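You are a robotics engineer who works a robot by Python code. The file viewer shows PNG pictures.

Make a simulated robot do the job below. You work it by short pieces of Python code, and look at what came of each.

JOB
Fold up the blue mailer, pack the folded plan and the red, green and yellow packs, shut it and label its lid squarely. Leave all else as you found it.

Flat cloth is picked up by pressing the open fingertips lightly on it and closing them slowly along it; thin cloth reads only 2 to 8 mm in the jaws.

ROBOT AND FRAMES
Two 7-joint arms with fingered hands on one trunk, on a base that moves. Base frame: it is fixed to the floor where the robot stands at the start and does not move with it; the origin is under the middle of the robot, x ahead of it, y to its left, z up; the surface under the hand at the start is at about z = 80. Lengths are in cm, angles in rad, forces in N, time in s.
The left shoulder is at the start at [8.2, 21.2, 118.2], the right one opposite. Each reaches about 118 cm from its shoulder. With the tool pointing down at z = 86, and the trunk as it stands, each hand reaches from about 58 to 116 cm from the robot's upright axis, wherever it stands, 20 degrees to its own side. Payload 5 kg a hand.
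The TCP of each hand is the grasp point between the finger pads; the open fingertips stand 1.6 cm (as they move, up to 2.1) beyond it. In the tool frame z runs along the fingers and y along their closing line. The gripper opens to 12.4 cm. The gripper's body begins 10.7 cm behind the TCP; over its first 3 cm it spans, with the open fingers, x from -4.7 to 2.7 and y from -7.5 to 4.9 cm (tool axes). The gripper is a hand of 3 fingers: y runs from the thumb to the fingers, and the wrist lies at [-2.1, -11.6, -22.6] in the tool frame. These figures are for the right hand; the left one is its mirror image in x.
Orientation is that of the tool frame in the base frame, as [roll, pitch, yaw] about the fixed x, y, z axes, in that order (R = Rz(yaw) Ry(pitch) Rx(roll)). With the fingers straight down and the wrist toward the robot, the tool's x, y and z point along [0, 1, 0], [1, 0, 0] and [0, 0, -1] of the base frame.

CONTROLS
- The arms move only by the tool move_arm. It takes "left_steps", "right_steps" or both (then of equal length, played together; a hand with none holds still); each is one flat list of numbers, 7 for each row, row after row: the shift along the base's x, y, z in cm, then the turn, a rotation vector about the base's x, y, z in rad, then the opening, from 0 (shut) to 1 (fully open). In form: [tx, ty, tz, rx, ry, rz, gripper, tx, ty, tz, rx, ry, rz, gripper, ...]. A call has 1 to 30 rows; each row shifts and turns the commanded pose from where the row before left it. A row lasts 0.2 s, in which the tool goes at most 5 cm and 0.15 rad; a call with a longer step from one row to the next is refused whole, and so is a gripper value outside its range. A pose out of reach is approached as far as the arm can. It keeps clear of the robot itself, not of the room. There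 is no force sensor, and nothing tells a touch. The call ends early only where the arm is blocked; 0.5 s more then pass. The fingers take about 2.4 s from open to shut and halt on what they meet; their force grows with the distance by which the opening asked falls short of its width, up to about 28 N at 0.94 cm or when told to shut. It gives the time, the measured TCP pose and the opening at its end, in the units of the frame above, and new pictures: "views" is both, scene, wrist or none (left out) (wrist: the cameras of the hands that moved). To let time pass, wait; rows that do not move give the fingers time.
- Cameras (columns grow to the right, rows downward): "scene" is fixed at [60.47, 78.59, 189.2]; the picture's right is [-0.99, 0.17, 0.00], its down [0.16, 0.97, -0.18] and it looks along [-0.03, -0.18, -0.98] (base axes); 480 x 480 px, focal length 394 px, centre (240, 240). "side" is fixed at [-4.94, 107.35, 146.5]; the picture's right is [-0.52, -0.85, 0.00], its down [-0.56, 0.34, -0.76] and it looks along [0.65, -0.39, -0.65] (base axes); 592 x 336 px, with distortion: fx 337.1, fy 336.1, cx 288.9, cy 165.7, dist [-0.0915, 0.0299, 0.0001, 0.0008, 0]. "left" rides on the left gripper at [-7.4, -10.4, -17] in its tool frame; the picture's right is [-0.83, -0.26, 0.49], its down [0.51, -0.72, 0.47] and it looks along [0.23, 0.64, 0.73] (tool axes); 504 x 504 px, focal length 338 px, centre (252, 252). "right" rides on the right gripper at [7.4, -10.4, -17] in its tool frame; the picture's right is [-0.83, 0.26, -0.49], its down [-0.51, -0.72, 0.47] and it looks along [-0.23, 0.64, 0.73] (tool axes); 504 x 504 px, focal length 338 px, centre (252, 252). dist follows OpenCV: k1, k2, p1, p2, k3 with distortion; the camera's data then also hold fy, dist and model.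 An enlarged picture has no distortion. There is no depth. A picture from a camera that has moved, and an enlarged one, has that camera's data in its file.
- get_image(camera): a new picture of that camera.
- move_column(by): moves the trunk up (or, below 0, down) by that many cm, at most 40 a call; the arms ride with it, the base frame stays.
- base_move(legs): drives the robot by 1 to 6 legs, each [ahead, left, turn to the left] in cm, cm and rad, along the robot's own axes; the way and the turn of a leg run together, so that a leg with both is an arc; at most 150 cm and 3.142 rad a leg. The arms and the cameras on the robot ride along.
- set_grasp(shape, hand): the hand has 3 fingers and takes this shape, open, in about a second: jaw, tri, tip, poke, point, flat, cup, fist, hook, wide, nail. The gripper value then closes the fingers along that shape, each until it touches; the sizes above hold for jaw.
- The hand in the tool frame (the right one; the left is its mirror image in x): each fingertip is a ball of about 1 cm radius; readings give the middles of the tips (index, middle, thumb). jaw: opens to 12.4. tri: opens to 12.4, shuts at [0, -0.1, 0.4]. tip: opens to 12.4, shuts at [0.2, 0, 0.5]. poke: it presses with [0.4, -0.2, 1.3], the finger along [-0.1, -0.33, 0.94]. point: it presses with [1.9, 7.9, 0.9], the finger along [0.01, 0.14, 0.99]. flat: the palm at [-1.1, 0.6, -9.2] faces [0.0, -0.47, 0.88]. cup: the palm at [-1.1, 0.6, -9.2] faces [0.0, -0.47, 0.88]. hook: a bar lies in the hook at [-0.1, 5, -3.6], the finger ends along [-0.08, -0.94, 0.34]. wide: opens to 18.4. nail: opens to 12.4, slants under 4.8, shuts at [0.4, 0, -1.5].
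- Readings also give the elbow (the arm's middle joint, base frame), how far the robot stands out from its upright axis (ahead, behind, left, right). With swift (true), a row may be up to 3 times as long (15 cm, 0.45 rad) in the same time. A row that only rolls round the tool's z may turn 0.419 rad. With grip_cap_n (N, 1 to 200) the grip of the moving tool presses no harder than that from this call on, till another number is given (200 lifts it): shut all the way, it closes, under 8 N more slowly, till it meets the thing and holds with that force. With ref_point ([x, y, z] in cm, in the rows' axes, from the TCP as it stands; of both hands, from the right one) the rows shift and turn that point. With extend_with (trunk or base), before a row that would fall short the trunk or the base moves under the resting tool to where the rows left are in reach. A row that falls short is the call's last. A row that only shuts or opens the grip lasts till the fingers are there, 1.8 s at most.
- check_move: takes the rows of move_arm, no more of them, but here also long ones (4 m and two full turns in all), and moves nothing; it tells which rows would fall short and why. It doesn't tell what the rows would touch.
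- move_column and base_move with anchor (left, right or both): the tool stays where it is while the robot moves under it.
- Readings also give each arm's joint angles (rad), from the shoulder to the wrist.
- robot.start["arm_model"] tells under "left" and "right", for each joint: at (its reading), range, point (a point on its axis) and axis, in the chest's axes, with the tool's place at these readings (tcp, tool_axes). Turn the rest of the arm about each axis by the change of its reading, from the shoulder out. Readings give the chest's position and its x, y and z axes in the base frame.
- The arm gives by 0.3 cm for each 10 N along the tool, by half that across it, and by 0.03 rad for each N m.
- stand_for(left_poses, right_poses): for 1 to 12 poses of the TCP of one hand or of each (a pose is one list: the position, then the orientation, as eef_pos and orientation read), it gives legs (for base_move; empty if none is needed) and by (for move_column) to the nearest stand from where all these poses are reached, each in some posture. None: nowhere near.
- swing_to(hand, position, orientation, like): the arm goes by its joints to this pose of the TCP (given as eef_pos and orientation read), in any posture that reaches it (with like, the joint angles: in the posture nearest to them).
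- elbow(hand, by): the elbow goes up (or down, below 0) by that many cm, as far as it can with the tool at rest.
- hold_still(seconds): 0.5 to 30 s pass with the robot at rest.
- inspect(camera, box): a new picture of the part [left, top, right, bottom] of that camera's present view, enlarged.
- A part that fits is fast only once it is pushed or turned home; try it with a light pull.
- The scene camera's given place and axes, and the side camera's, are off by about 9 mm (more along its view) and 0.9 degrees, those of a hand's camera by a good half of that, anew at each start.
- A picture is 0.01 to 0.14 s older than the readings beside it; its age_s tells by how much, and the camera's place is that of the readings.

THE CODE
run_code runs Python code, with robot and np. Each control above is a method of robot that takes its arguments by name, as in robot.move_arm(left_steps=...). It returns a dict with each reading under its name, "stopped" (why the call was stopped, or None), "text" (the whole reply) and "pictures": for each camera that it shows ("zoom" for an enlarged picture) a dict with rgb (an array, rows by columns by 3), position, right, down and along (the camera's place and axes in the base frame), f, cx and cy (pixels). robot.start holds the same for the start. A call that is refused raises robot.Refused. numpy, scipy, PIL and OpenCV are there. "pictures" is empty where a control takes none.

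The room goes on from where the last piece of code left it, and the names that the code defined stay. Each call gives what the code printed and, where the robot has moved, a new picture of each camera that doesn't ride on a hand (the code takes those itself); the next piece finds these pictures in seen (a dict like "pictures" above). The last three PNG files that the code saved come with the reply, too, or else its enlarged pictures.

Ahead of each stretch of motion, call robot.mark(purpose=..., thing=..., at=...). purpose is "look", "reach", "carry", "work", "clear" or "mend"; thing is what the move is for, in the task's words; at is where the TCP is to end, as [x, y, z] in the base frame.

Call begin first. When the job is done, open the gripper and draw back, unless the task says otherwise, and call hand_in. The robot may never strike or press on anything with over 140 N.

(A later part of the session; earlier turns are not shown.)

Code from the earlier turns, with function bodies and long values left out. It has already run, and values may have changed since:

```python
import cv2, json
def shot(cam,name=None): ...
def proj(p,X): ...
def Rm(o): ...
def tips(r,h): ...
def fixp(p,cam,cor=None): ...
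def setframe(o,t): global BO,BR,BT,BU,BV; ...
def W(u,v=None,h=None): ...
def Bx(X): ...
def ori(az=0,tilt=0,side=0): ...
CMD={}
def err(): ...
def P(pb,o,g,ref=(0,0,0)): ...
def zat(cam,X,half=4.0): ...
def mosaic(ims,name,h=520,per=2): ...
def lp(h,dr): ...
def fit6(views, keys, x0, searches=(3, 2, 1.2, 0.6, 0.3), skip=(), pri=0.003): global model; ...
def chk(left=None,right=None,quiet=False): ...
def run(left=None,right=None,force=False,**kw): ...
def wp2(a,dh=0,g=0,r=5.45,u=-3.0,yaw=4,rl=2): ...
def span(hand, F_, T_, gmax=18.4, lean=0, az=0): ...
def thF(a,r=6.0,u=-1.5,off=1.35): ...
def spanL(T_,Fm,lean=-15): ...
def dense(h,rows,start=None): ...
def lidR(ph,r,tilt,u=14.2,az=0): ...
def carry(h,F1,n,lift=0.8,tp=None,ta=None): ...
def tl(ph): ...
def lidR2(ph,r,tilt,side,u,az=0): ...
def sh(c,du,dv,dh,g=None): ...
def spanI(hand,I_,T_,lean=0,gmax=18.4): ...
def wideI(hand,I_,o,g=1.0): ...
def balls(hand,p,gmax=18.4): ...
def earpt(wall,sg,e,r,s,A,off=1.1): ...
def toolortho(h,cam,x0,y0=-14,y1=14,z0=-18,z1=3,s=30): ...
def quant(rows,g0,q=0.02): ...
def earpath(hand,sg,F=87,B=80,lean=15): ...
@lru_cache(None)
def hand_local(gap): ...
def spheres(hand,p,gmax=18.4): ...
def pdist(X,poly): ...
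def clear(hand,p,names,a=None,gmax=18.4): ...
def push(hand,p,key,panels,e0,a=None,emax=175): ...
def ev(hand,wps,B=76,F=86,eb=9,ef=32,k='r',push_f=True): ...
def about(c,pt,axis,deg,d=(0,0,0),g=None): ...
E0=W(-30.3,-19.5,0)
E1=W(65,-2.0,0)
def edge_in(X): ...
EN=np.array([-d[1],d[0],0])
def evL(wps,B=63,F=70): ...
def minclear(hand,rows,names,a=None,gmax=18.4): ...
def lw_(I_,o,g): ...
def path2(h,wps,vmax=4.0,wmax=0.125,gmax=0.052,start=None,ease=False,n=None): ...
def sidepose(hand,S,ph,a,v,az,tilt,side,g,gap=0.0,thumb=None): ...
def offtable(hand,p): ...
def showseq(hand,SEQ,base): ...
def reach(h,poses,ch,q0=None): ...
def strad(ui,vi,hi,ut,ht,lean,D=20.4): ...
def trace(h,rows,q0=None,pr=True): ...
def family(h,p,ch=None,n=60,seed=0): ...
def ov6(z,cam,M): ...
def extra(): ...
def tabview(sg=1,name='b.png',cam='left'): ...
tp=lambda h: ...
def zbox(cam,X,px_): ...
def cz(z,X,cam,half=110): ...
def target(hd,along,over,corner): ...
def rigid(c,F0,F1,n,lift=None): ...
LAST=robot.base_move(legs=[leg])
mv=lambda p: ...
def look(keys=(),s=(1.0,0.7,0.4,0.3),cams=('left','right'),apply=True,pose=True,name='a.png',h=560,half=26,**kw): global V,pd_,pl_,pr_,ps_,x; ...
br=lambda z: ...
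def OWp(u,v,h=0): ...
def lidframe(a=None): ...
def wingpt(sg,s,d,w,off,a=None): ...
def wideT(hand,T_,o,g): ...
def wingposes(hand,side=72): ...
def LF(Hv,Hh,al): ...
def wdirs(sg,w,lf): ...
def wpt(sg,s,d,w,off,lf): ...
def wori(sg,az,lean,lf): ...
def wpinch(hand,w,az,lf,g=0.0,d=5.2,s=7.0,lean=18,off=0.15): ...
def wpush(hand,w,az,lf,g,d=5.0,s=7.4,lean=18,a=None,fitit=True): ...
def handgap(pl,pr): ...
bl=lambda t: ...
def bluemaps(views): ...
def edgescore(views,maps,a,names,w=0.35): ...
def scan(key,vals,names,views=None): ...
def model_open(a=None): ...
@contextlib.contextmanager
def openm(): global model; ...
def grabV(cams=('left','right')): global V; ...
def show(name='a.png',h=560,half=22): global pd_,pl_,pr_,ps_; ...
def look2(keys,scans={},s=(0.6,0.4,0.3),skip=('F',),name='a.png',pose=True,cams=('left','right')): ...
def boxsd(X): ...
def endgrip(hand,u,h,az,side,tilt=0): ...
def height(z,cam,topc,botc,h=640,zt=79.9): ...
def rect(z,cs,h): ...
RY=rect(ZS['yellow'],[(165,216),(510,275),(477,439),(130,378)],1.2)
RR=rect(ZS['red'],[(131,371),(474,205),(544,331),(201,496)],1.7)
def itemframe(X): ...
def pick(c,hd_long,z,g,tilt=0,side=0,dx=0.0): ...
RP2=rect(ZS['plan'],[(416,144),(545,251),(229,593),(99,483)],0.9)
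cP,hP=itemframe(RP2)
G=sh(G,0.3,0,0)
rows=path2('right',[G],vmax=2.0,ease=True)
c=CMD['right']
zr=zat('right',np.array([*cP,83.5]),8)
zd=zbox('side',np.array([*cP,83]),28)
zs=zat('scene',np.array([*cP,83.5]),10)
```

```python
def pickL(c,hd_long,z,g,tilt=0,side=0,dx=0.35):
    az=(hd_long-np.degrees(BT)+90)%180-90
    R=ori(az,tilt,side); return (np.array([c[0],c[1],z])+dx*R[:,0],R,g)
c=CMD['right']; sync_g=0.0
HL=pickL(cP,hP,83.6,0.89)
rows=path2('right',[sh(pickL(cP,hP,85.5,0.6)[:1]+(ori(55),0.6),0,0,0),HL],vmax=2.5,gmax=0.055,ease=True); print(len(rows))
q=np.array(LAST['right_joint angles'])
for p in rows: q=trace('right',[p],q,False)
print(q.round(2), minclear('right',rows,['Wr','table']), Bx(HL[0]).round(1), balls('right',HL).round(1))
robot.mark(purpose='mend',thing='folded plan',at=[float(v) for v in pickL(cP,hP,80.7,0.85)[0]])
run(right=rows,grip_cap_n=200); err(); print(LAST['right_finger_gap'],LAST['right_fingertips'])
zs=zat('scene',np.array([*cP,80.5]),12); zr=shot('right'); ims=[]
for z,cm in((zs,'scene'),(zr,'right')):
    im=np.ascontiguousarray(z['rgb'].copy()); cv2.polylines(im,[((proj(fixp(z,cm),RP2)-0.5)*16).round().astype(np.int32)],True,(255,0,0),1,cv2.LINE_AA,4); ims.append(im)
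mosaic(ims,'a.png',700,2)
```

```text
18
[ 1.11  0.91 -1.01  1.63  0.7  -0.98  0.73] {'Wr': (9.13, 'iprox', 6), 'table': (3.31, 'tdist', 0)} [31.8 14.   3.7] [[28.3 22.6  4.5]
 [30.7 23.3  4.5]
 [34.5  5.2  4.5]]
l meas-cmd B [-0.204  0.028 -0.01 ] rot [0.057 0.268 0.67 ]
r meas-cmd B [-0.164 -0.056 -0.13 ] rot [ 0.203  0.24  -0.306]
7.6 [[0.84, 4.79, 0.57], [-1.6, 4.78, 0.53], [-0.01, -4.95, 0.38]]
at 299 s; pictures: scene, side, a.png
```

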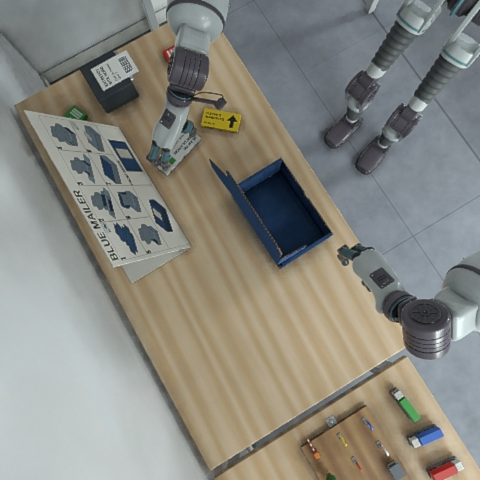

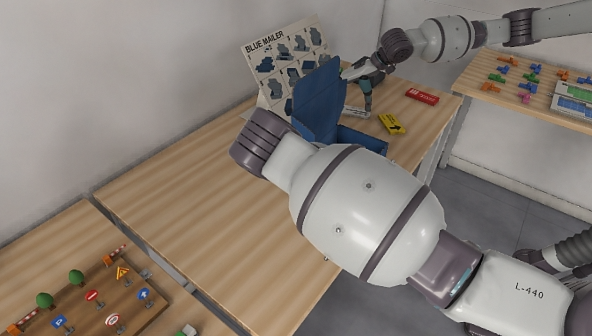

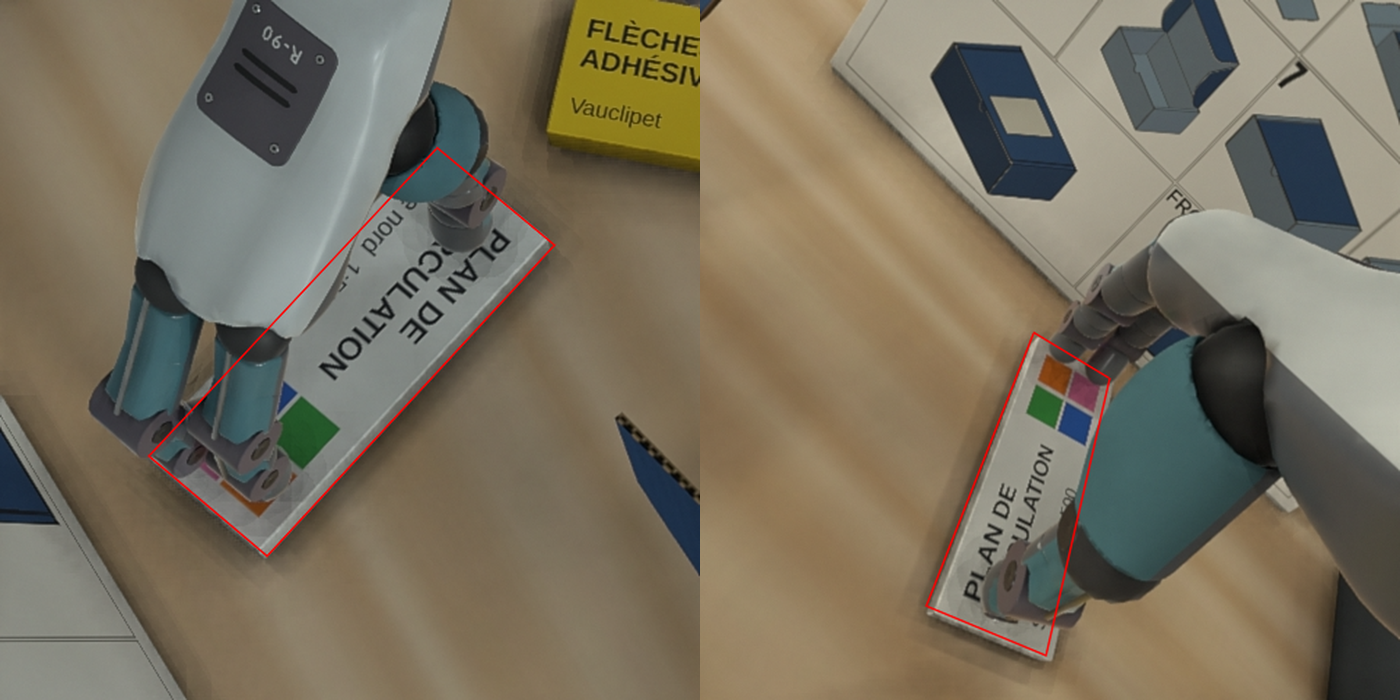

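```python
c=CMD['right']
run(right=[sh(c,0,0,0,0.89)]); print(LAST['time_s'],LAST['right_finger_gap'],LAST['right_fingertips'],LAST['right_shape'])
```

```text
299.8 16.32 [[0.83, 9.17, -0.89], [-1.58, 9.19, -0.79], [0.0, -9.3, -1.01]] wide
at 300 s; pictures: scene, side
```

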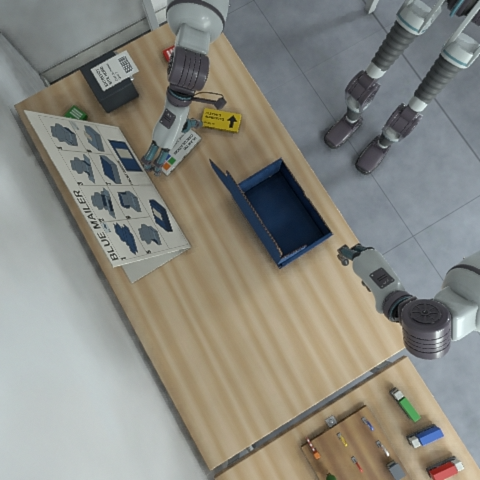

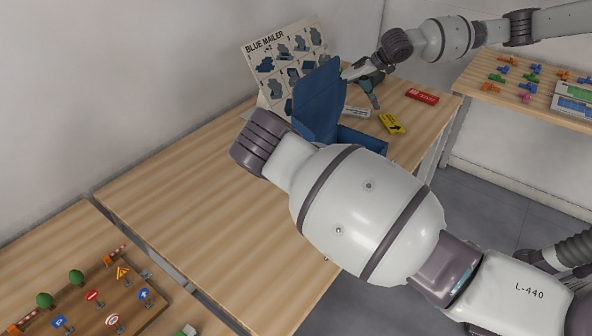

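```python
G=pickL(cP,hP,80.65,0.89); G=sh(G,0.15,0.05,0)
rows=[sh(G,0,0,1.6),sh(G,0,0,0.4),G,sh(G,0,0,0,0.835)]
run(right=rows); err(); print(LAST['right_eef_pos'],LAST['right_finger_gap'],tips(LAST,'right').round(2))
zr=shot('right'); zd=zbox('side',np.array([*cP,81]),28); z1=zat('right',RP2[:2].mean(0),4); z2=zat('right',RP2[2:].mean(0),4)
mosaic([z1['rgb'],z2['rgb'],zd['rgb']],'a.png',500,3)
```

```text
l meas-cmd B [-0.204  0.028 -0.02 ] rot [0.057 0.268 0.67 ]
r meas-cmd B [-0.148 -0.045 -0.05 ] rot [ 0.027 -0.171 -0.249]
[72.98, 33.82, 80.6] 15.38 [[79.19 39.92 81.16]
 [80.8  37.94 81.01]
 [66.31 28.2  81.33]]
at 302 s; pictures: scene, side, a.png
```

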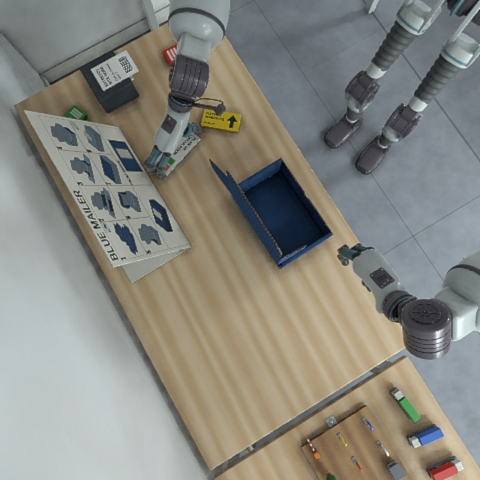

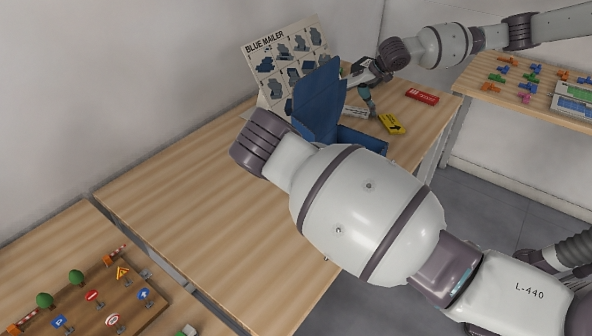

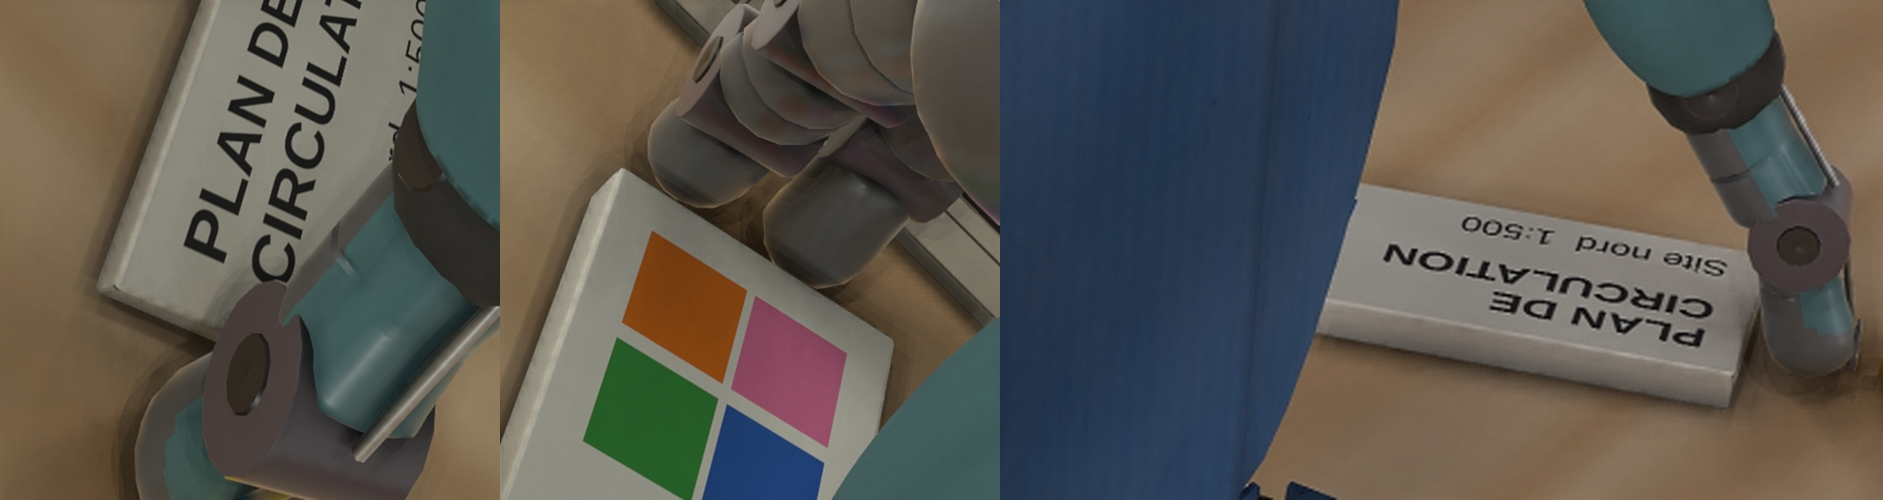

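```python
G2=pickL(cP,hP,80.43,0.835,tilt=0.9); G2=sh(G2,0.15,0.05,0)
run(right=[G2,sh(G2,0,0,0,0.0)],grip_cap_n=9); err(); print(LAST['time_s'],LAST['right_eef_pos'],LAST['right_finger_gap'],tips(LAST,'right').round(2))
zd=zbox('side',np.array([*cP,81]),28); z1=zat('right',RP2[:2].mean(0),4); z2=zat('right',RP2[2:].mean(0),4)
mosaic([z1['rgb'],z2['rgb'],zd['rgb']],'a.png',500,3)
```

```text
l meas-cmd B [-0.214 -0.022 -0.02 ] rot [0.057 0.268 0.67 ]
r meas-cmd B [-0.152  0.076  0.4  ] rot [ 0.806 -0.118 -0.246]
303.1 [73.09, 33.87, 80.83] 14.6 [[79.06 39.7  81.39]
 [80.51 37.86 81.1 ]
 [66.44 28.44 81.11]]
at 304 s; pictures: scene, side, a.png
```

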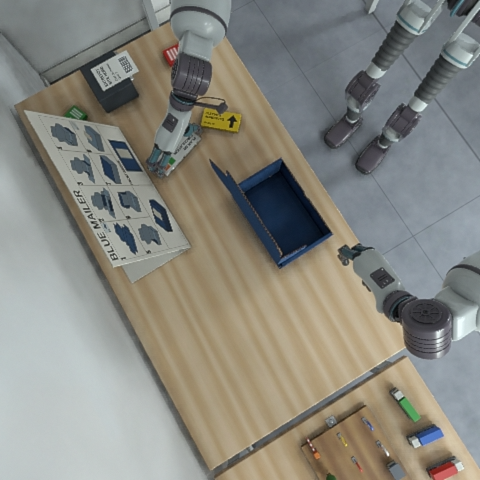

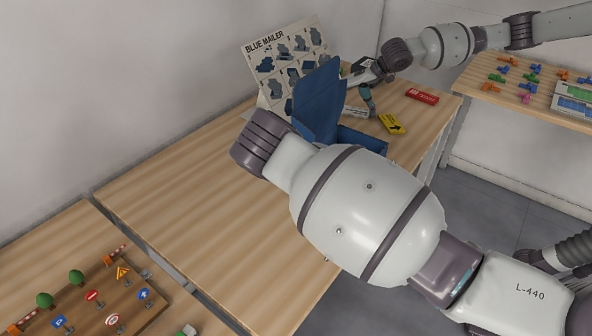

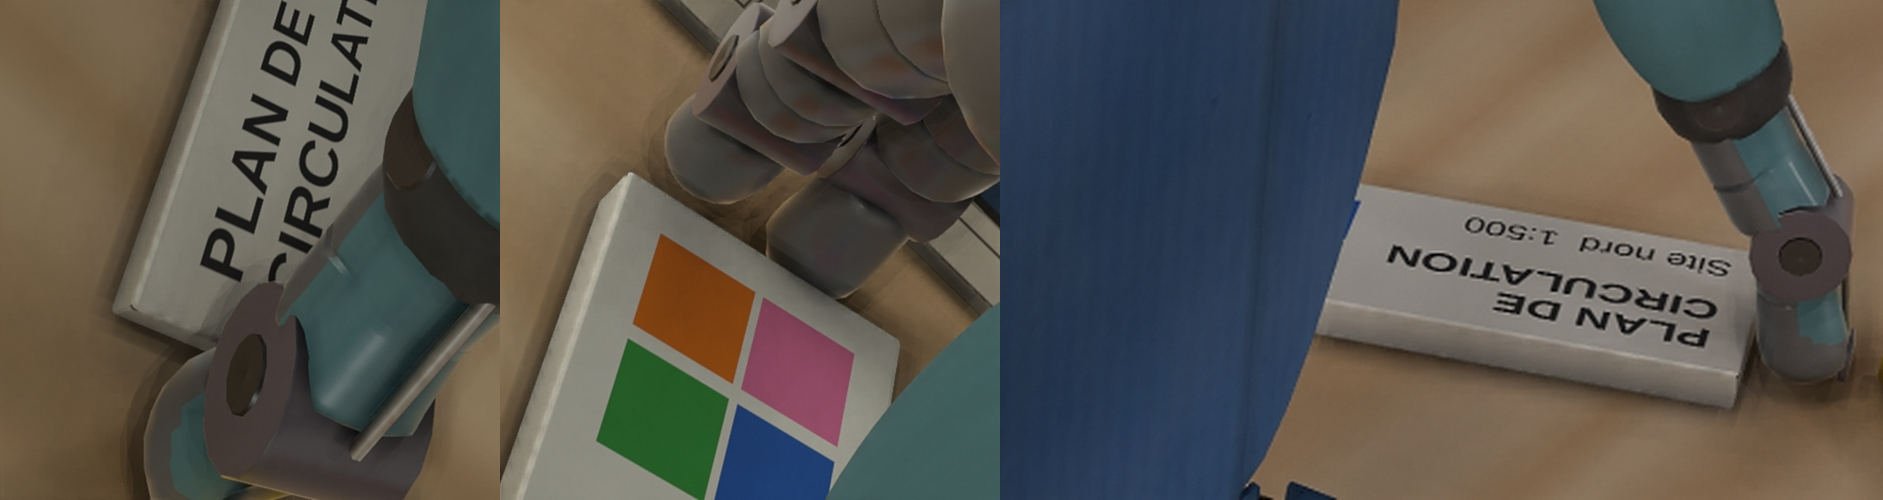

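```python
c=CMD['right']; c2=sh(c,0,0,0.42)
run(right=[c2]*5,grip_cap_n=9); err(); print(LAST['time_s'],LAST['right_eef_pos'],LAST['right_finger_gap'],tips(LAST,'right').round(2),LAST['right_fingertips'])
zd=zbox('side',np.array([*cP,81]),28); z1=zat('right',RP2[:2].mean(0),4); z2=zat('right',RP2[2:].mean(0),4)
mosaic([z1['rgb'],z2['rgb'],zd['rgb']],'a.png',500,3)
```

```text
l meas-cmd B [-0.186 -0.033  0.09 ] rot [0.057 0.268 0.67 ]
r meas-cmd B [-0.109 -0.028  0.21 ] rot [ 0.575  0.053 -0.133]
304.7 [73.01, 33.79, 81.06] 14.12 [[78.8  39.42 81.39]
 [80.26 37.53 81.03]
 [66.42 28.62 81.26]] [[0.72, 8.05, -0.13], [-1.66, 7.99, 0.24], [0.13, -8.37, -0.41]]
at 305 s; pictures: scene, side, a.png
```

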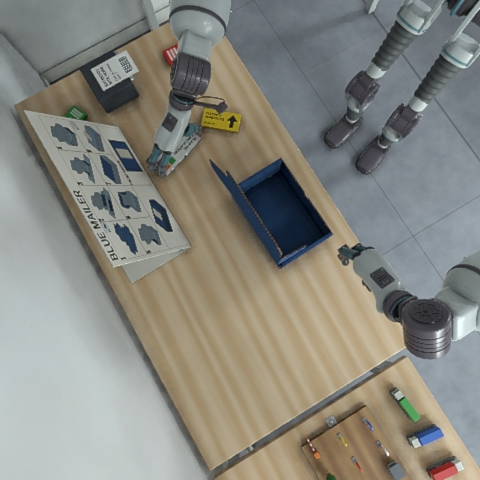

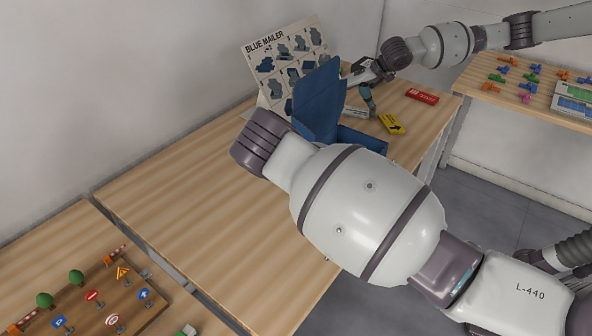

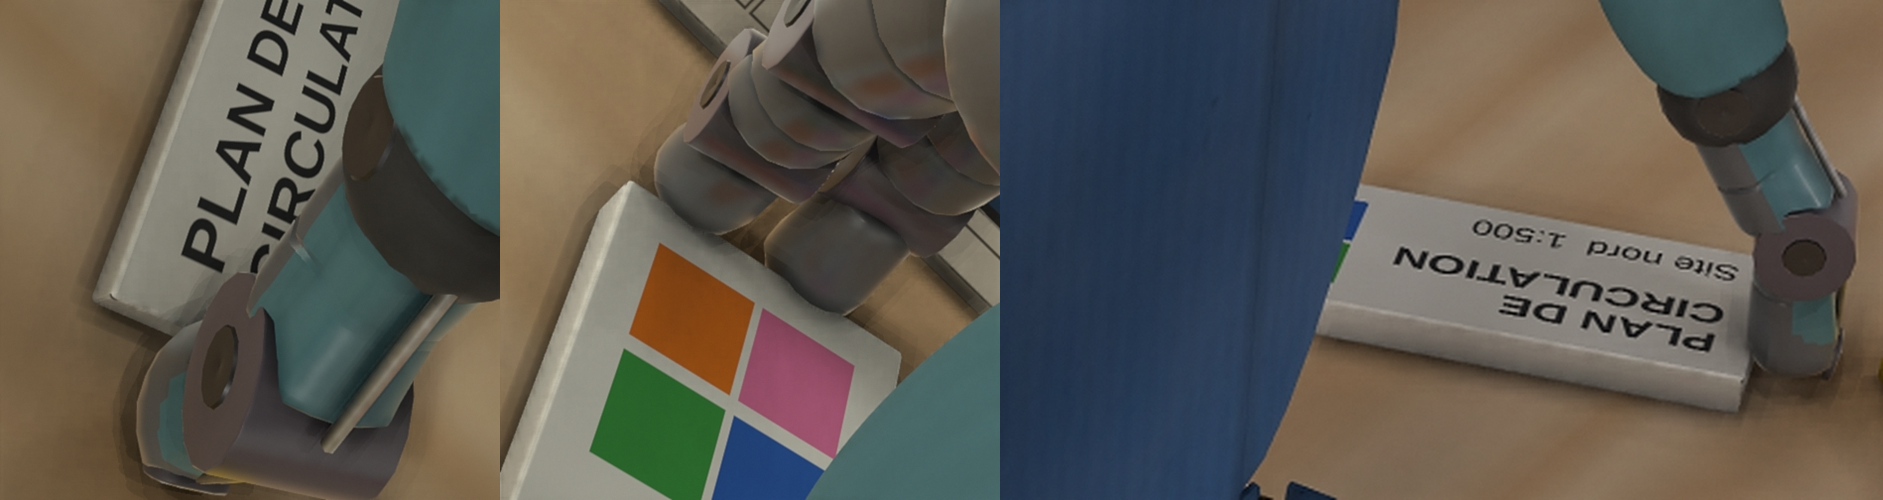

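```python
c=CMD['right']
robot.mark(purpose='carry',thing='folded plan',at=[float(v) for v in W(0,-0.8,1.8)])
run(right=[sh(c,0,0,0.4),sh(c,0,0,1.2)]); err(); print(LAST['time_s'],LAST['right_eef_pos'],LAST['right_finger_gap'],tips(LAST,'right').round(2),LAST['right_fingertips'])
zd=zbox('side',np.array([*cP,81]),28); z1=zat('right',RP2[:2].mean(0),4); z2=zat('right',RP2[2:].mean(0),4)
mosaic([z1['rgb'],z2['rgb'],zd['rgb']],'a.png',500,3)
```

```text
l meas-cmd B [-0.212  0.01   0.08 ] rot [0.057 0.268 0.67 ]
r meas-cmd B [-0.187 -0.061 -0.21 ] rot [-0.028 -0.128 -0.306]
305.6 [72.95, 33.85, 81.84] 13.8 [[78.3  39.21 81.99]
 [79.54 37.11 81.39]
 [66.86 28.98 81.91]] [[0.82, 7.53, -0.04], [-1.59, 7.17, 0.56], [0.03, -7.79, -0.18]]
at 306 s; pictures: scene, side, a.png
```

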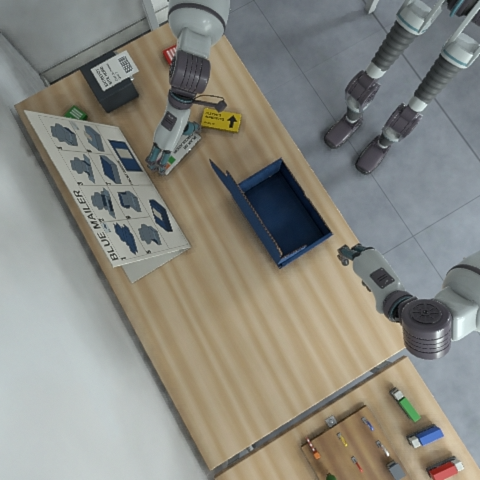

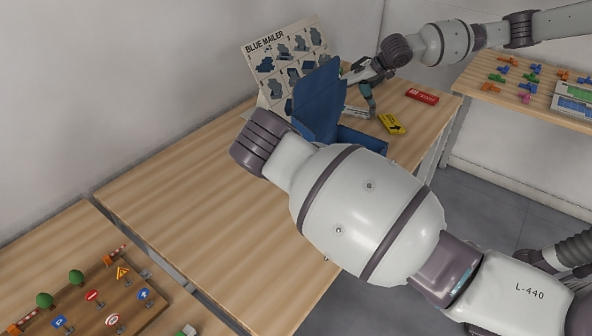

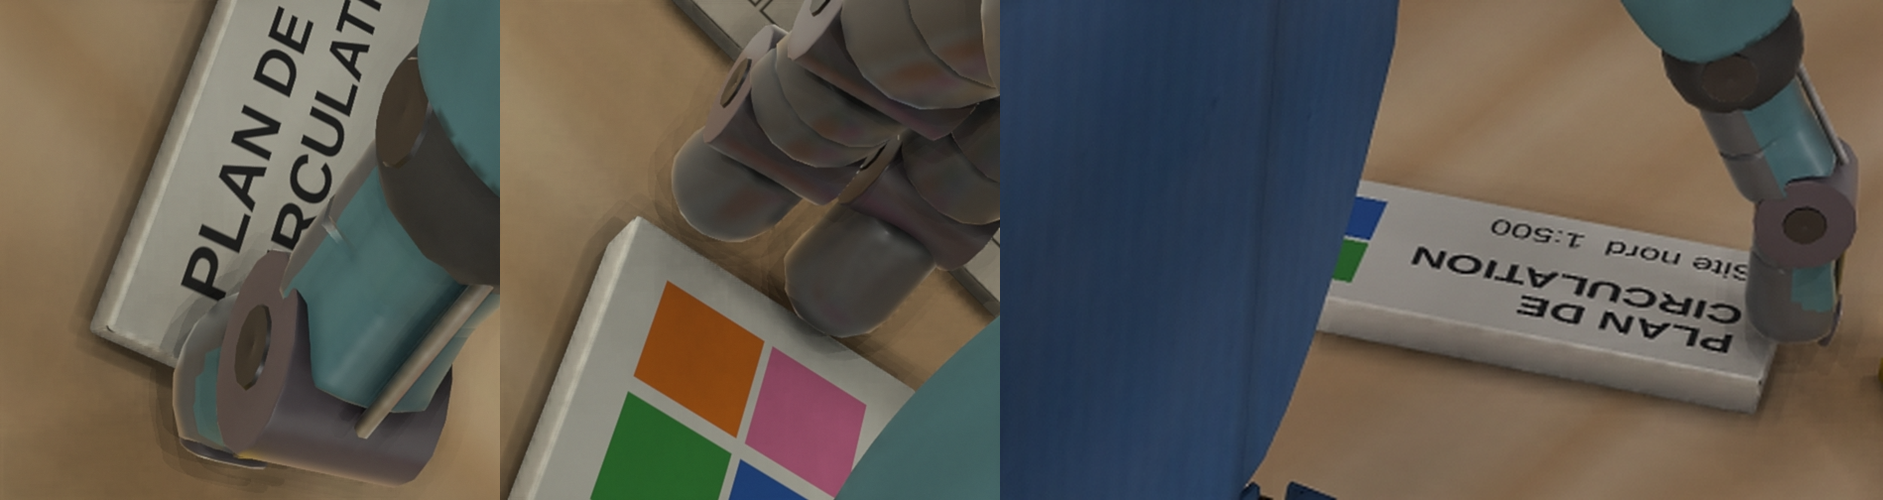

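```python
LAST=robot.hold_still(seconds=0.5); print(LAST['time_s'],LAST['right_finger_gap'],tips(LAST,'right').round(2))
zs=zat('scene',np.array([*cP,80.5]),12); zr=shot('right'); ims=[]
for z,cm in((zs,'scene'),(zr,'right')):
    im=np.ascontiguousarray(z['rgb'].copy()); cv2.polylines(im,[((proj(fixp(z,cm),RP2)-0.5)*16).round().astype(np.int32)],True,(255,0,0),1,cv2.LINE_AA,4); ims.append(im)
mosaic(ims,'a.png',700,2)
print('plan',Bx(RP2).round(1).tolist(),'\nyellow',Bx(RY).round(1).tolist(),'\nred',Bx(RR).round(1).tolist(),'\nprinter',Bx(np.array([82.3,13.9,80])).round(1),'edge',Bx(E0).round(1),Bx(E1).round(1),[round(float(edge_in(W(u,-14,0))),2) for u in(20,45)])
```

```text
306.1 13.26 [[78.12 38.96 81.83]
 [79.31 36.98 81.52]
 [67.02 29.01 81.98]]
plan [[36.9, 7.9, 0.9], [31.6, 6.3, 0.9], [27.4, 20.4, 0.9], [32.6, 22.0, 0.9]] 
yellow [[39.2, 0.7, 1.2], [31.7, -7.3, 1.2], [27.7, -3.6, 1.2], [35.2, 4.4, 1.2]] 
red [[61.4, 1.9, 1.7], [60.4, -10.0, 1.7], [55.5, -9.6, 1.7], [56.5, 2.2, 1.7]] 
printer [53.8 15.1  0.1] edge [-48.  -14.1   0. ] [ 48.8 -16.9   0. ] [2.06, 2.78]
at 306 s; pictures: scene, side, a.png
```

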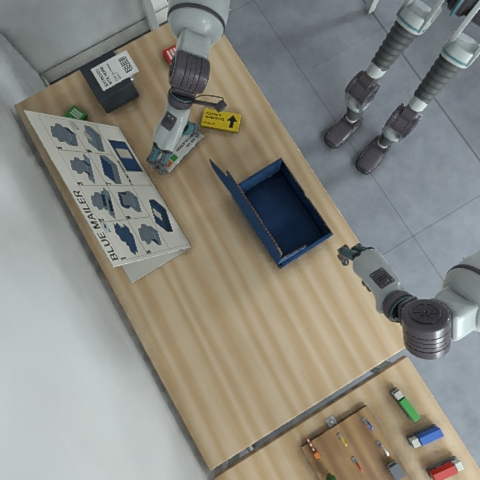

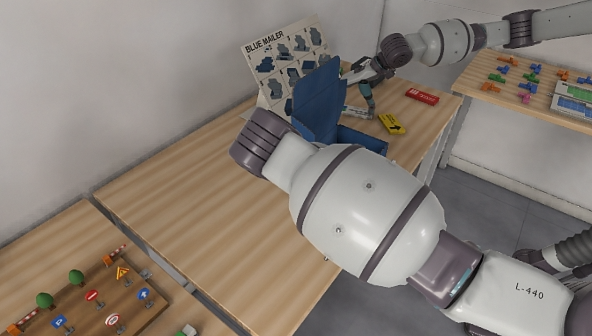

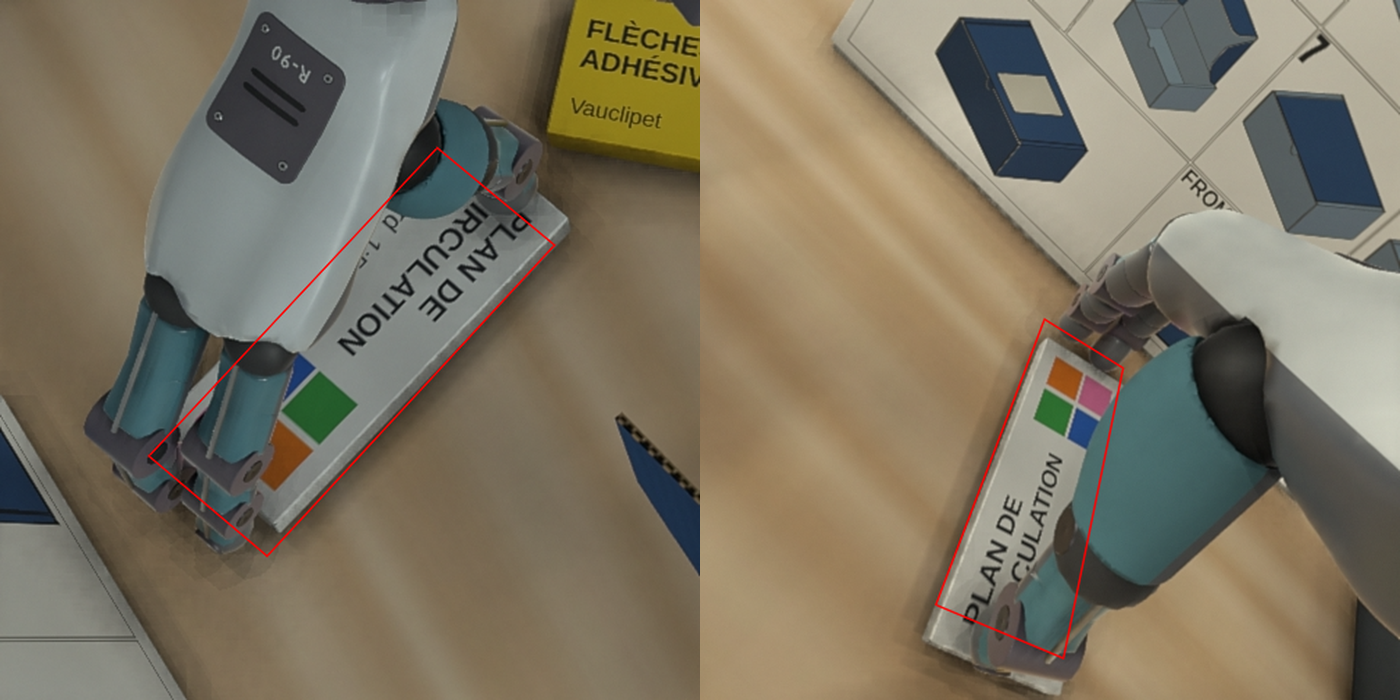

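```python
dP=np.array([np.cos(np.radians(hP)),np.sin(np.radians(hP))]); cP2=cP-1.0*dP
c=CMD['right']; OFF=3.6
H1=pick(cP2,hP,83.8,0.42,dx=OFF)
rows=[sh(c,0,0,0.8,0.8),sh(c,0,0,1.8,0.8)]; r2=path2('right',[H1],vmax=2.5,gmax=1,start=rows[-1],ease=True)
rows+= [(p,R,0.42 if i>=1 else 0.8) for i,(p,R,g) in enumerate(r2)]
print(len(rows),minclear('right',rows,['Wr','table']))
robot.mark(purpose='mend',thing='folded plan',at=[float(v) for v in pick(cP2,hP,81.6,0.42,dx=OFF)[0]])
run(right=rows,grip_cap_n=200); err(); print(LAST['right_finger_gap'])
RP3=RP2-1.0*np.array([*dP,0])
zs=zat('scene',np.array([*cP2,80.5]),11); zr=zat('right',np.array([*cP2,80.5]),9); ims=[]
for z,cm in((zs,'scene'),(zr,'right')):
    im=np.ascontiguousarray(z['rgb'].copy()); cv2.polylines(im,[((proj(fixp(z,cm),RP3)-0.5)*16).round().astype(np.int32)],True,(255,0,0),1,cv2.LINE_AA,4); ims.append(im)
mosaic(ims,'a.png',700,2)
```

```text
16 {'Wr': (9.49, 'iprox', 11), 'table': (1.99, 'tdist', 0)}
l meas-cmd B [-0.08  -0.012  0.05 ] rot [0.057 0.268 0.67 ]
r meas-cmd B [-0.02  -0.293  0.02 ] rot [0.229 0.034 0.003]
7.65
at 310 s; pictures: scene, side, a.png
```

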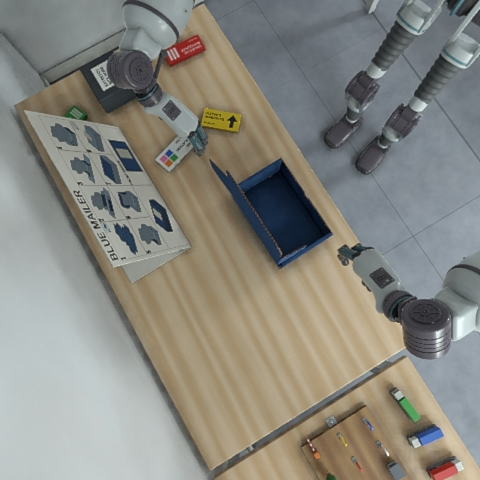

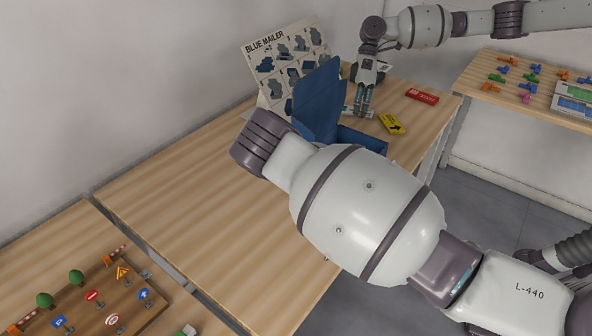

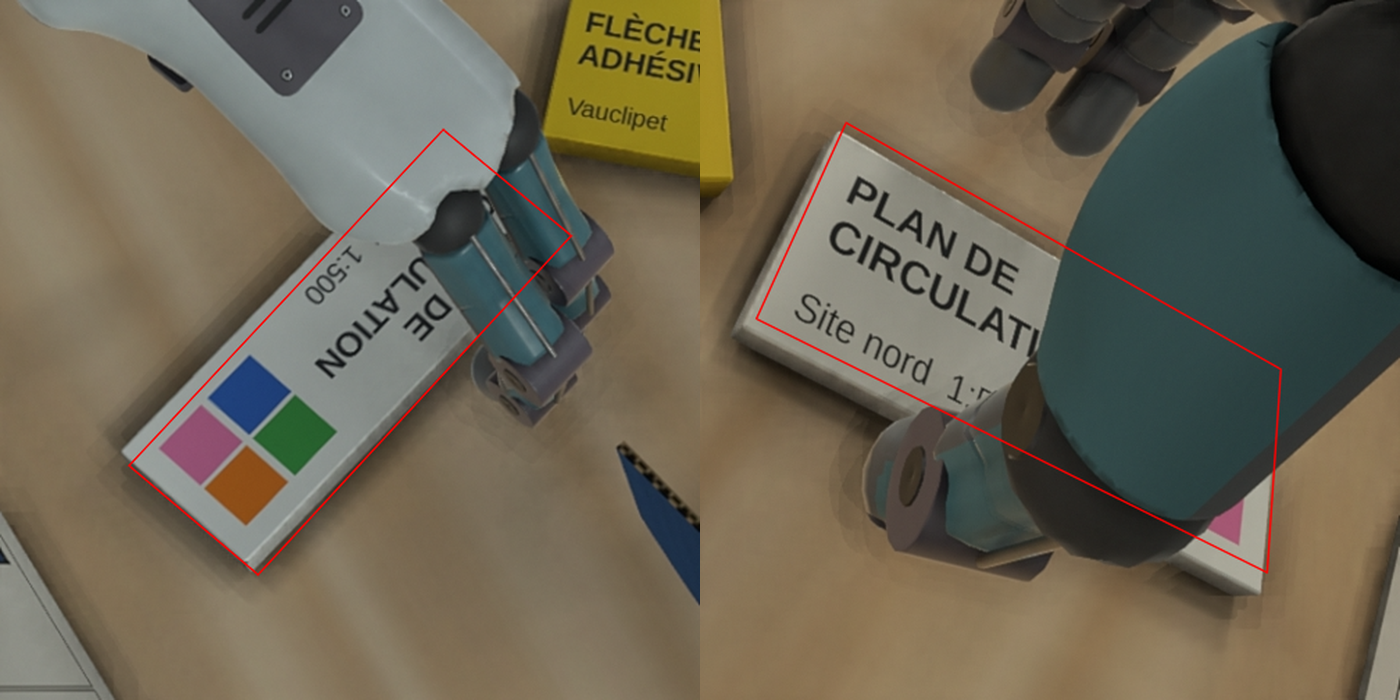

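```python
cP2=cP2+0.4*np.array([dP[1],-dP[0]])-0.1*dP
G=pick(cP2,hP,81.62,0.42,dx=OFF); G=sh(G,0.1,0.2,0)
run(right=[sh(G,0,0,1.0),sh(G,0,0,0.2),G,sh(G,0,0,0,0.0)],grip_cap_n=9); err(); print(LAST['right_eef_pos'],LAST['right_finger_gap'],tips(LAST,'right').round(2),LAST['right_fingertips'])
hz=81.62-79.9; g0=CMD['right']; b0=Bx(g0[0]); print(b0)
DW=[P((b0[0]+4.5,b0[1]+1.3,hz),(105,0,0),0),P((43.5,9.6,hz),(98,0,0),0),P((47,4.5,hz),(92,0,0),0),P((47.5,-4,hz),(88.4,0,0),0)]
dr=path2('right',DW,vmax=1.8,ease=True)
def planpoly(p,off=OFF,L=14.72,Wd=5.5):
    c=p[0]-off*p[1][:,0]; return np.array([c+a*L/2*p[1][:,0]+b*Wd/2*p[1][:,1] for a,b in((1,1),(1,-1),(-1,-1),(-1,1))])
def polydist(A,B):
    def dense(X): return np.vstack([X[i,:2]+np.linspace(0,1,30)[:,None]*(X[(i+1)%4,:2]-X[i,:2]) for i in range(4)])
    return np.linalg.norm(dense(A)[:,None]-dense(B)[None],axis=2).min()
def handpoly(h,p,B,htop):
    X,r,N=spheres(h,p); Xw=W(X); dz=np.maximum(X[:,2]-htop,0)
    D=np.vstack([B[i,:2]+np.linspace(0,1,30)[:,None]*(B[(i+1)%4,:2]-B[i,:2]) for i in range(4)])
    return (np.hypot(np.linalg.norm(Xw[:,None,:2]-D[None],axis=2).min(1),dz)-r).min()
PRN=W(np.array([[53.8,15.1,0],[53.8,29,0],[66,29,0],[66,12.5,0]]))
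print([ (round(polydist(planpoly(p),RY),1),round(handpoly('right',p,RY,1.2),1),round(handpoly('right',p,RR,1.7),1),round(handpoly('right',p,PRN,7.5),1)) for p in dr])
```

```text
l meas-cmd B [-0.08  -0.012  0.03 ] rot [0.057 0.268 0.67 ]
r meas-cmd B [-0.172 -0.218  0.05 ] rot [ 0.262 -0.076 -0.055]
[69.76, 30.33, 81.67] 4.94 [[67.07 32.36 81.13]
 [68.93 33.92 81.31]
 [72.1  27.5  81.37]] [[0.81, 3.27, 0.53], [-1.62, 3.31, 0.36], [-0.03, -3.67, 0.31]]
[33.972  9.95   1.72 ]
[(2.1, 4.0, 17.6, 12.7), (2.4, 4.2, 17.0, 11.8), (2.9, 4.4, 16.4, 10.9), (3.6, 4.4, 15.8, 9.9), (4.3, 4.8, 14.7, 8.6), (4.9, 5.5, 12.9, 7.5), (5.1, 5.8, 11.2, 7.1), (4.9, 5.5, 9.5, 7.6), (5.0, 4.9, 8.0, 8.7), (5.3, 4.5, 7.1, 10.0), (5.7, 4.5, 6.5, 11.5), (5.9, 4.7, 6.1, 13.1), (5.9, 4.7, 5.9, 14.7), (5.8, 4.9, 6.0, 16.3), (5.7, 5.1, 6.0, 17.0)]
at 313 s; pictures: scene, side
```

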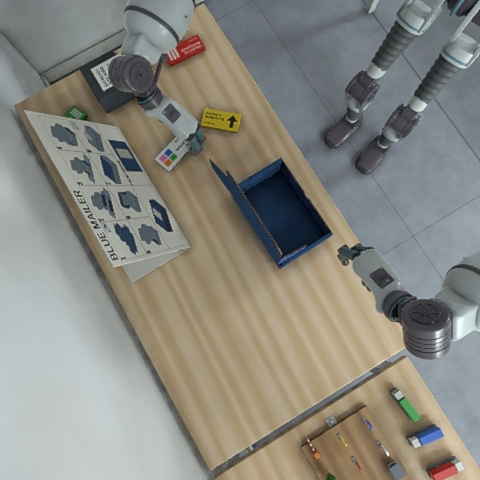

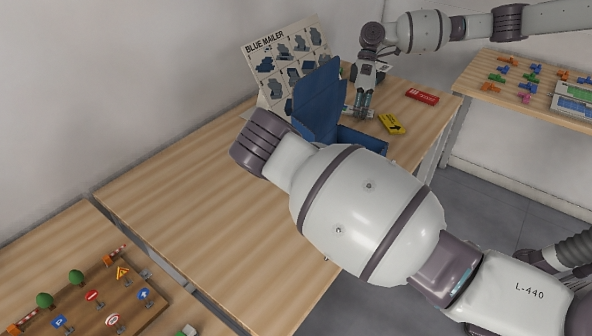

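```python
robot.mark(purpose='carry',thing='folded plan (slide to the table edge)',at=[float(v) for v in W(47.5,-19.4,hz)])
run(right=dr); err(); print(LAST['right_eef_pos'],LAST['right_finger_gap'],tips(LAST,'right').round(2))
pm=(np.array(LAST['right_eef_pos']),Rm(LAST['right_orientation']),0)
X=planpoly(pm); X[:,2]=80.85
zs=zat('scene',X.mean(0),13); zr=shot('right'); zd=zbox('side',X.mean(0),35); ims=[]
for z,cm in((zs,'scene'),(zr,'right'),(zd,'side')):
    im=np.ascontiguousarray(z['rgb'].copy()); cv2.polylines(im,[((proj(fixp(z,cm),X)-0.5)*16).round().astype(np.int32)],True,(255,0,0),1,cv2.LINE_AA,4)
    cv2.polylines(im,[((proj(fixp(z,cm),np.array([E0+(E1-E0)*t for t in(0.9,1.05)]))-0.5)*16).round().astype(np.int32)],False,(0,255,0),1,cv2.LINE_AA,4); ims.append(im)
mosaic(ims,'a.png',500,3)
```

```text
l meas-cmd B [-0.093 -0.017  0.02 ] rot [0.057 0.268 0.67 ]
r meas-cmd B [-0.206 -0.063  0.32 ] rot [ 0.221 -0.27  -0.229]
[62.14, 12.6, 81.94] 4.79 [[60.24 15.38 81.39]
 [62.5  16.23 81.44]
 [63.46  9.17 81.65]]
at 316 s; pictures: scene, side, a.png
```

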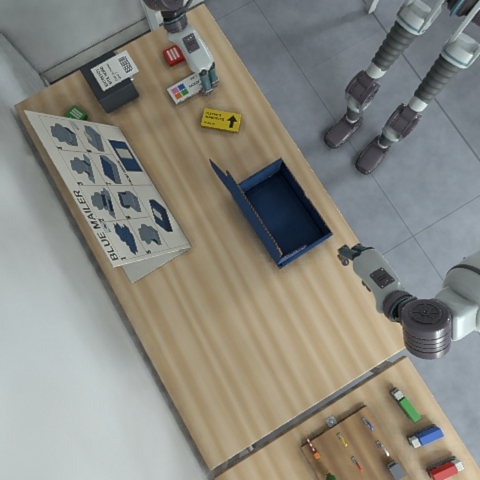

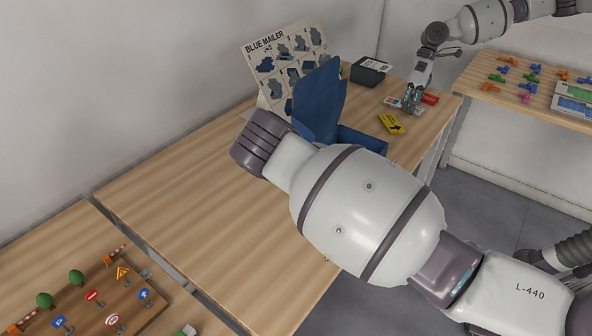

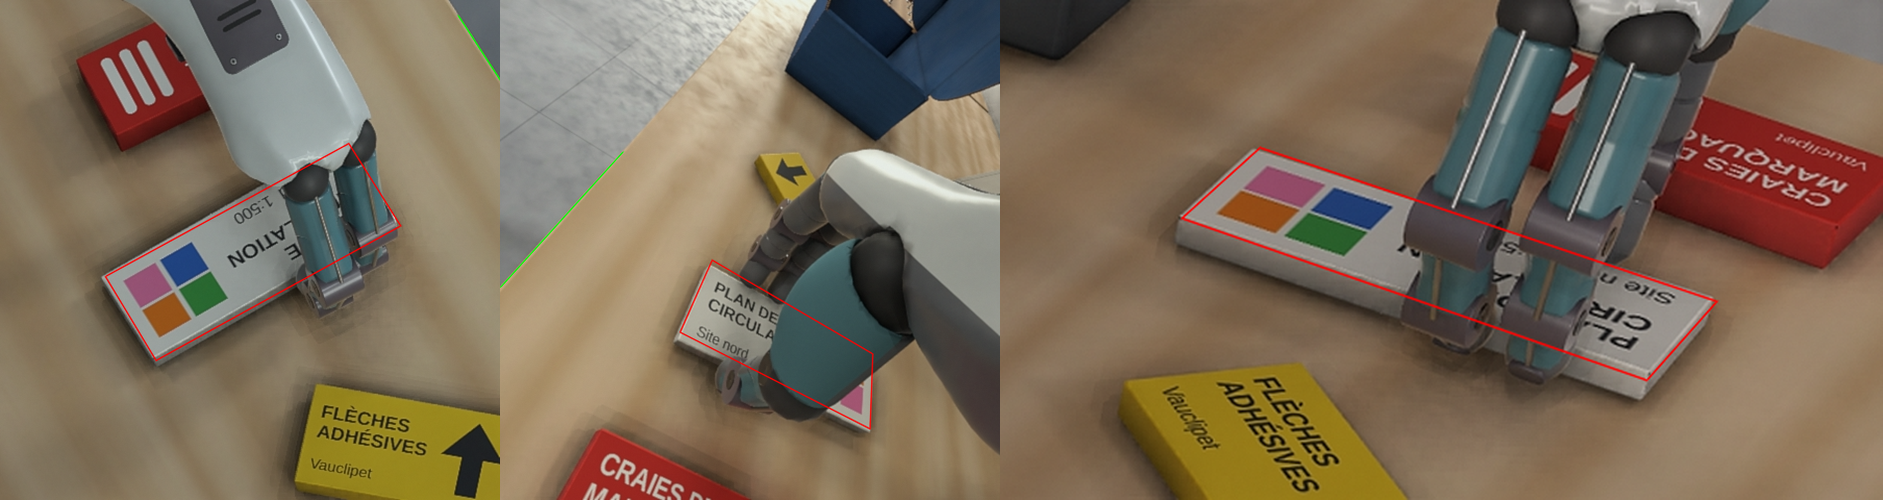

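```python
c=CMD['right']; cpl=X.mean(0)-0.1*pm[1][:,0]   # plan centre now
OFF2=-1.6
G=(np.array([cpl[0],cpl[1],81.6])+OFF2*c[1][:,0],c[1],0.37); G=sh(G,0.15,0.05,0)
run(right=[sh(c,0,0,0,0.37)],grip_cap_n=9); print(LAST['right_finger_gap'])
run(right=path2('right',[sh(G,0,0,0.1)],vmax=2.2,ease=True)+[G,sh(G,0,0,0,0.0)],grip_cap_n=8); err(); print(LAST['right_finger_gap'],tips(LAST,'right').round(2))
pm=(np.array(LAST['right_eef_pos']),Rm(LAST['right_orientation']),0)
X=planpoly(pm,OFF2); X[:,2]=80.85
def ovl(z,cm,polys,edge=True):
    im=np.ascontiguousarray(z['rgb'].copy()); q=fixp(z,cm)
    for Y in polys: cv2.polylines(im,[((proj(q,Y)-0.5)*16).round().astype(np.int32)],True,(255,0,0),1,cv2.LINE_AA,4)
    if edge: cv2.polylines(im,[((proj(q,np.array([E0+(E1-E0)*t for t in(0.85,1.1)]))-0.5)*16).round().astype(np.int32)],False,(0,255,0),1,cv2.LINE_AA,4)
    return im
zs=zat('scene',X.mean(0),11); zd=zbox('side',X.mean(0),32)
mosaic([ovl(zs,'scene',[X]),ovl(zd,'side',[X])],'a.png',620,2); print(edge_in(X.mean(0)))
```

```text
6.84
l meas-cmd B [-0.084 -0.021  0.02 ] rot [0.057 0.268 0.67 ]
r meas-cmd B [-0.167 -0.054  0.02 ] rot [ 0.053 -0.15  -0.171]
5.09 [[65.1  17.35 81.14]
 [67.32 18.31 81.07]
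 [68.38 11.08 81.26]]
16.47844820486469
at 320 s; pictures: scene, side, a.png
```

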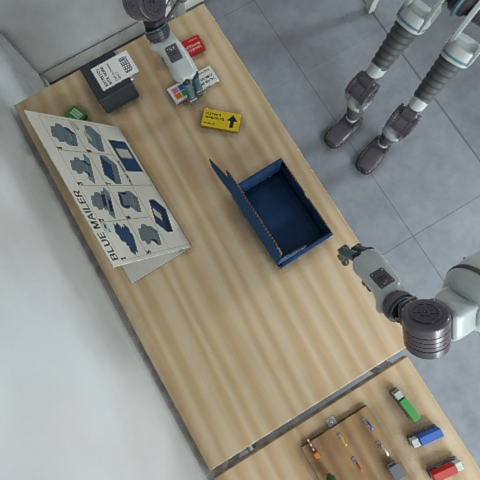

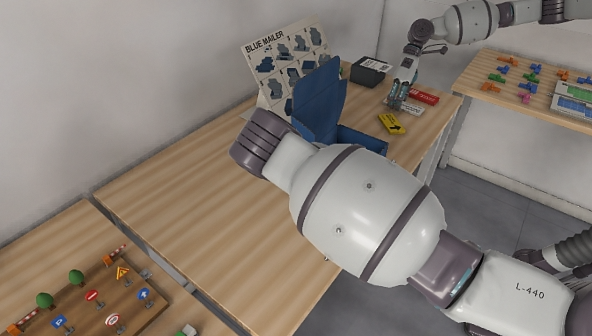

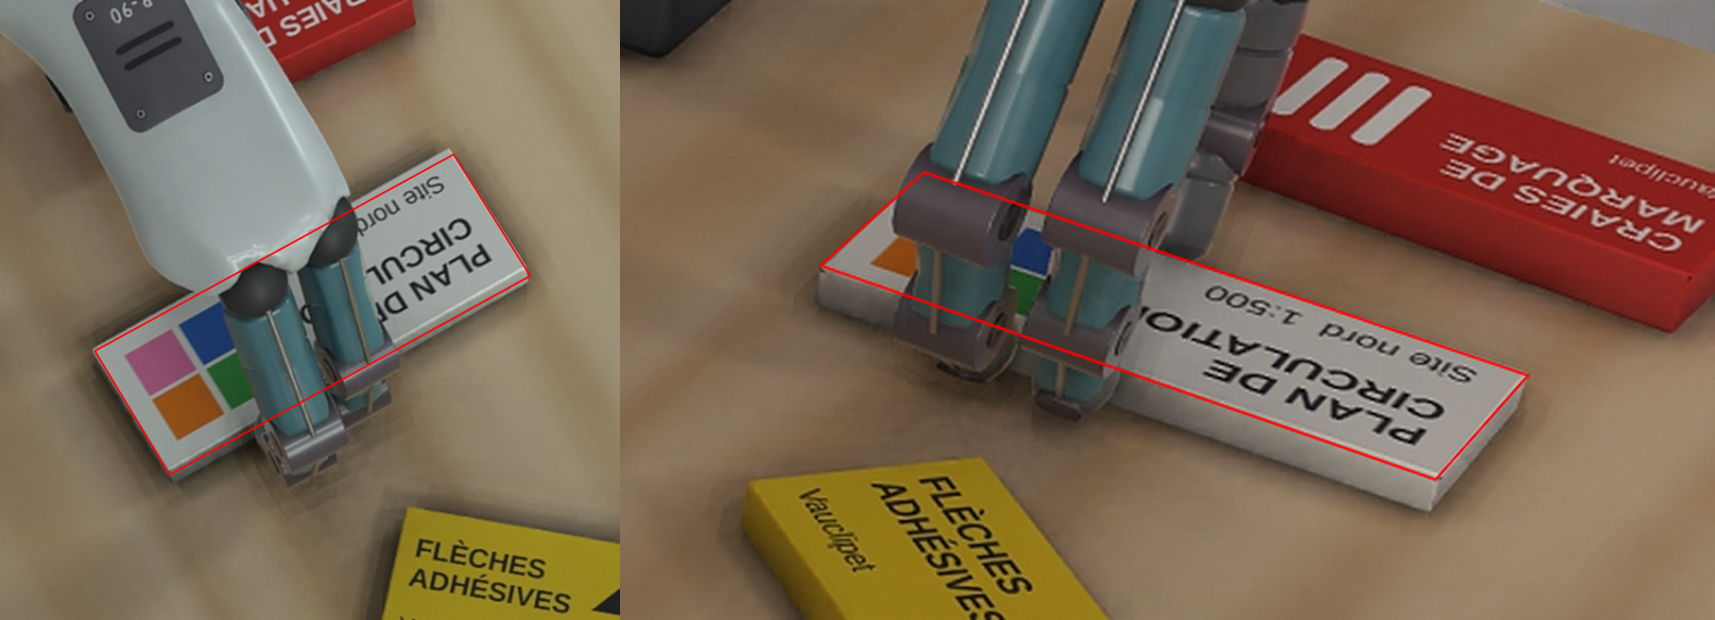

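```python
c=CMD['right']; dist=edge_in(X.mean(0))-1.5
E_=(c[0]-EN*dist+[0,0,-0.05],c[1],0.0)
run(right=path2('right',[E_],vmax=2.2,ease=True)); err(); print(LAST['right_finger_gap'],tips(LAST,'right').round(2))
pm=(np.array(LAST['right_eef_pos']),Rm(LAST['right_orientation']),0)
X=planpoly(pm,OFF2); X[:,2]=80.85
zs=zat('scene',X.mean(0),11); zd=zbox('side',X.mean(0),32); zr=shot('right')
mosaic([ovl(zs,'scene',[X]),ovl(zd,'side',[X]),ovl(zr,'right',[X])],'a.png',500,3); print(edge_in(X.mean(0)))
```

```text
l meas-cmd B [-0.093 -0.017  0.02 ] rot [0.057 0.268 0.67 ]
r meas-cmd B [-0.22  -0.077  0.12 ] rot [ 0.277 -0.329 -0.229]
5.01 [[51.14 12.08 81.15]
 [53.32 12.96 81.12]
 [54.33  5.81 81.32]]
1.4762253730027668
at 322 s; pictures: scene, side, a.png
```

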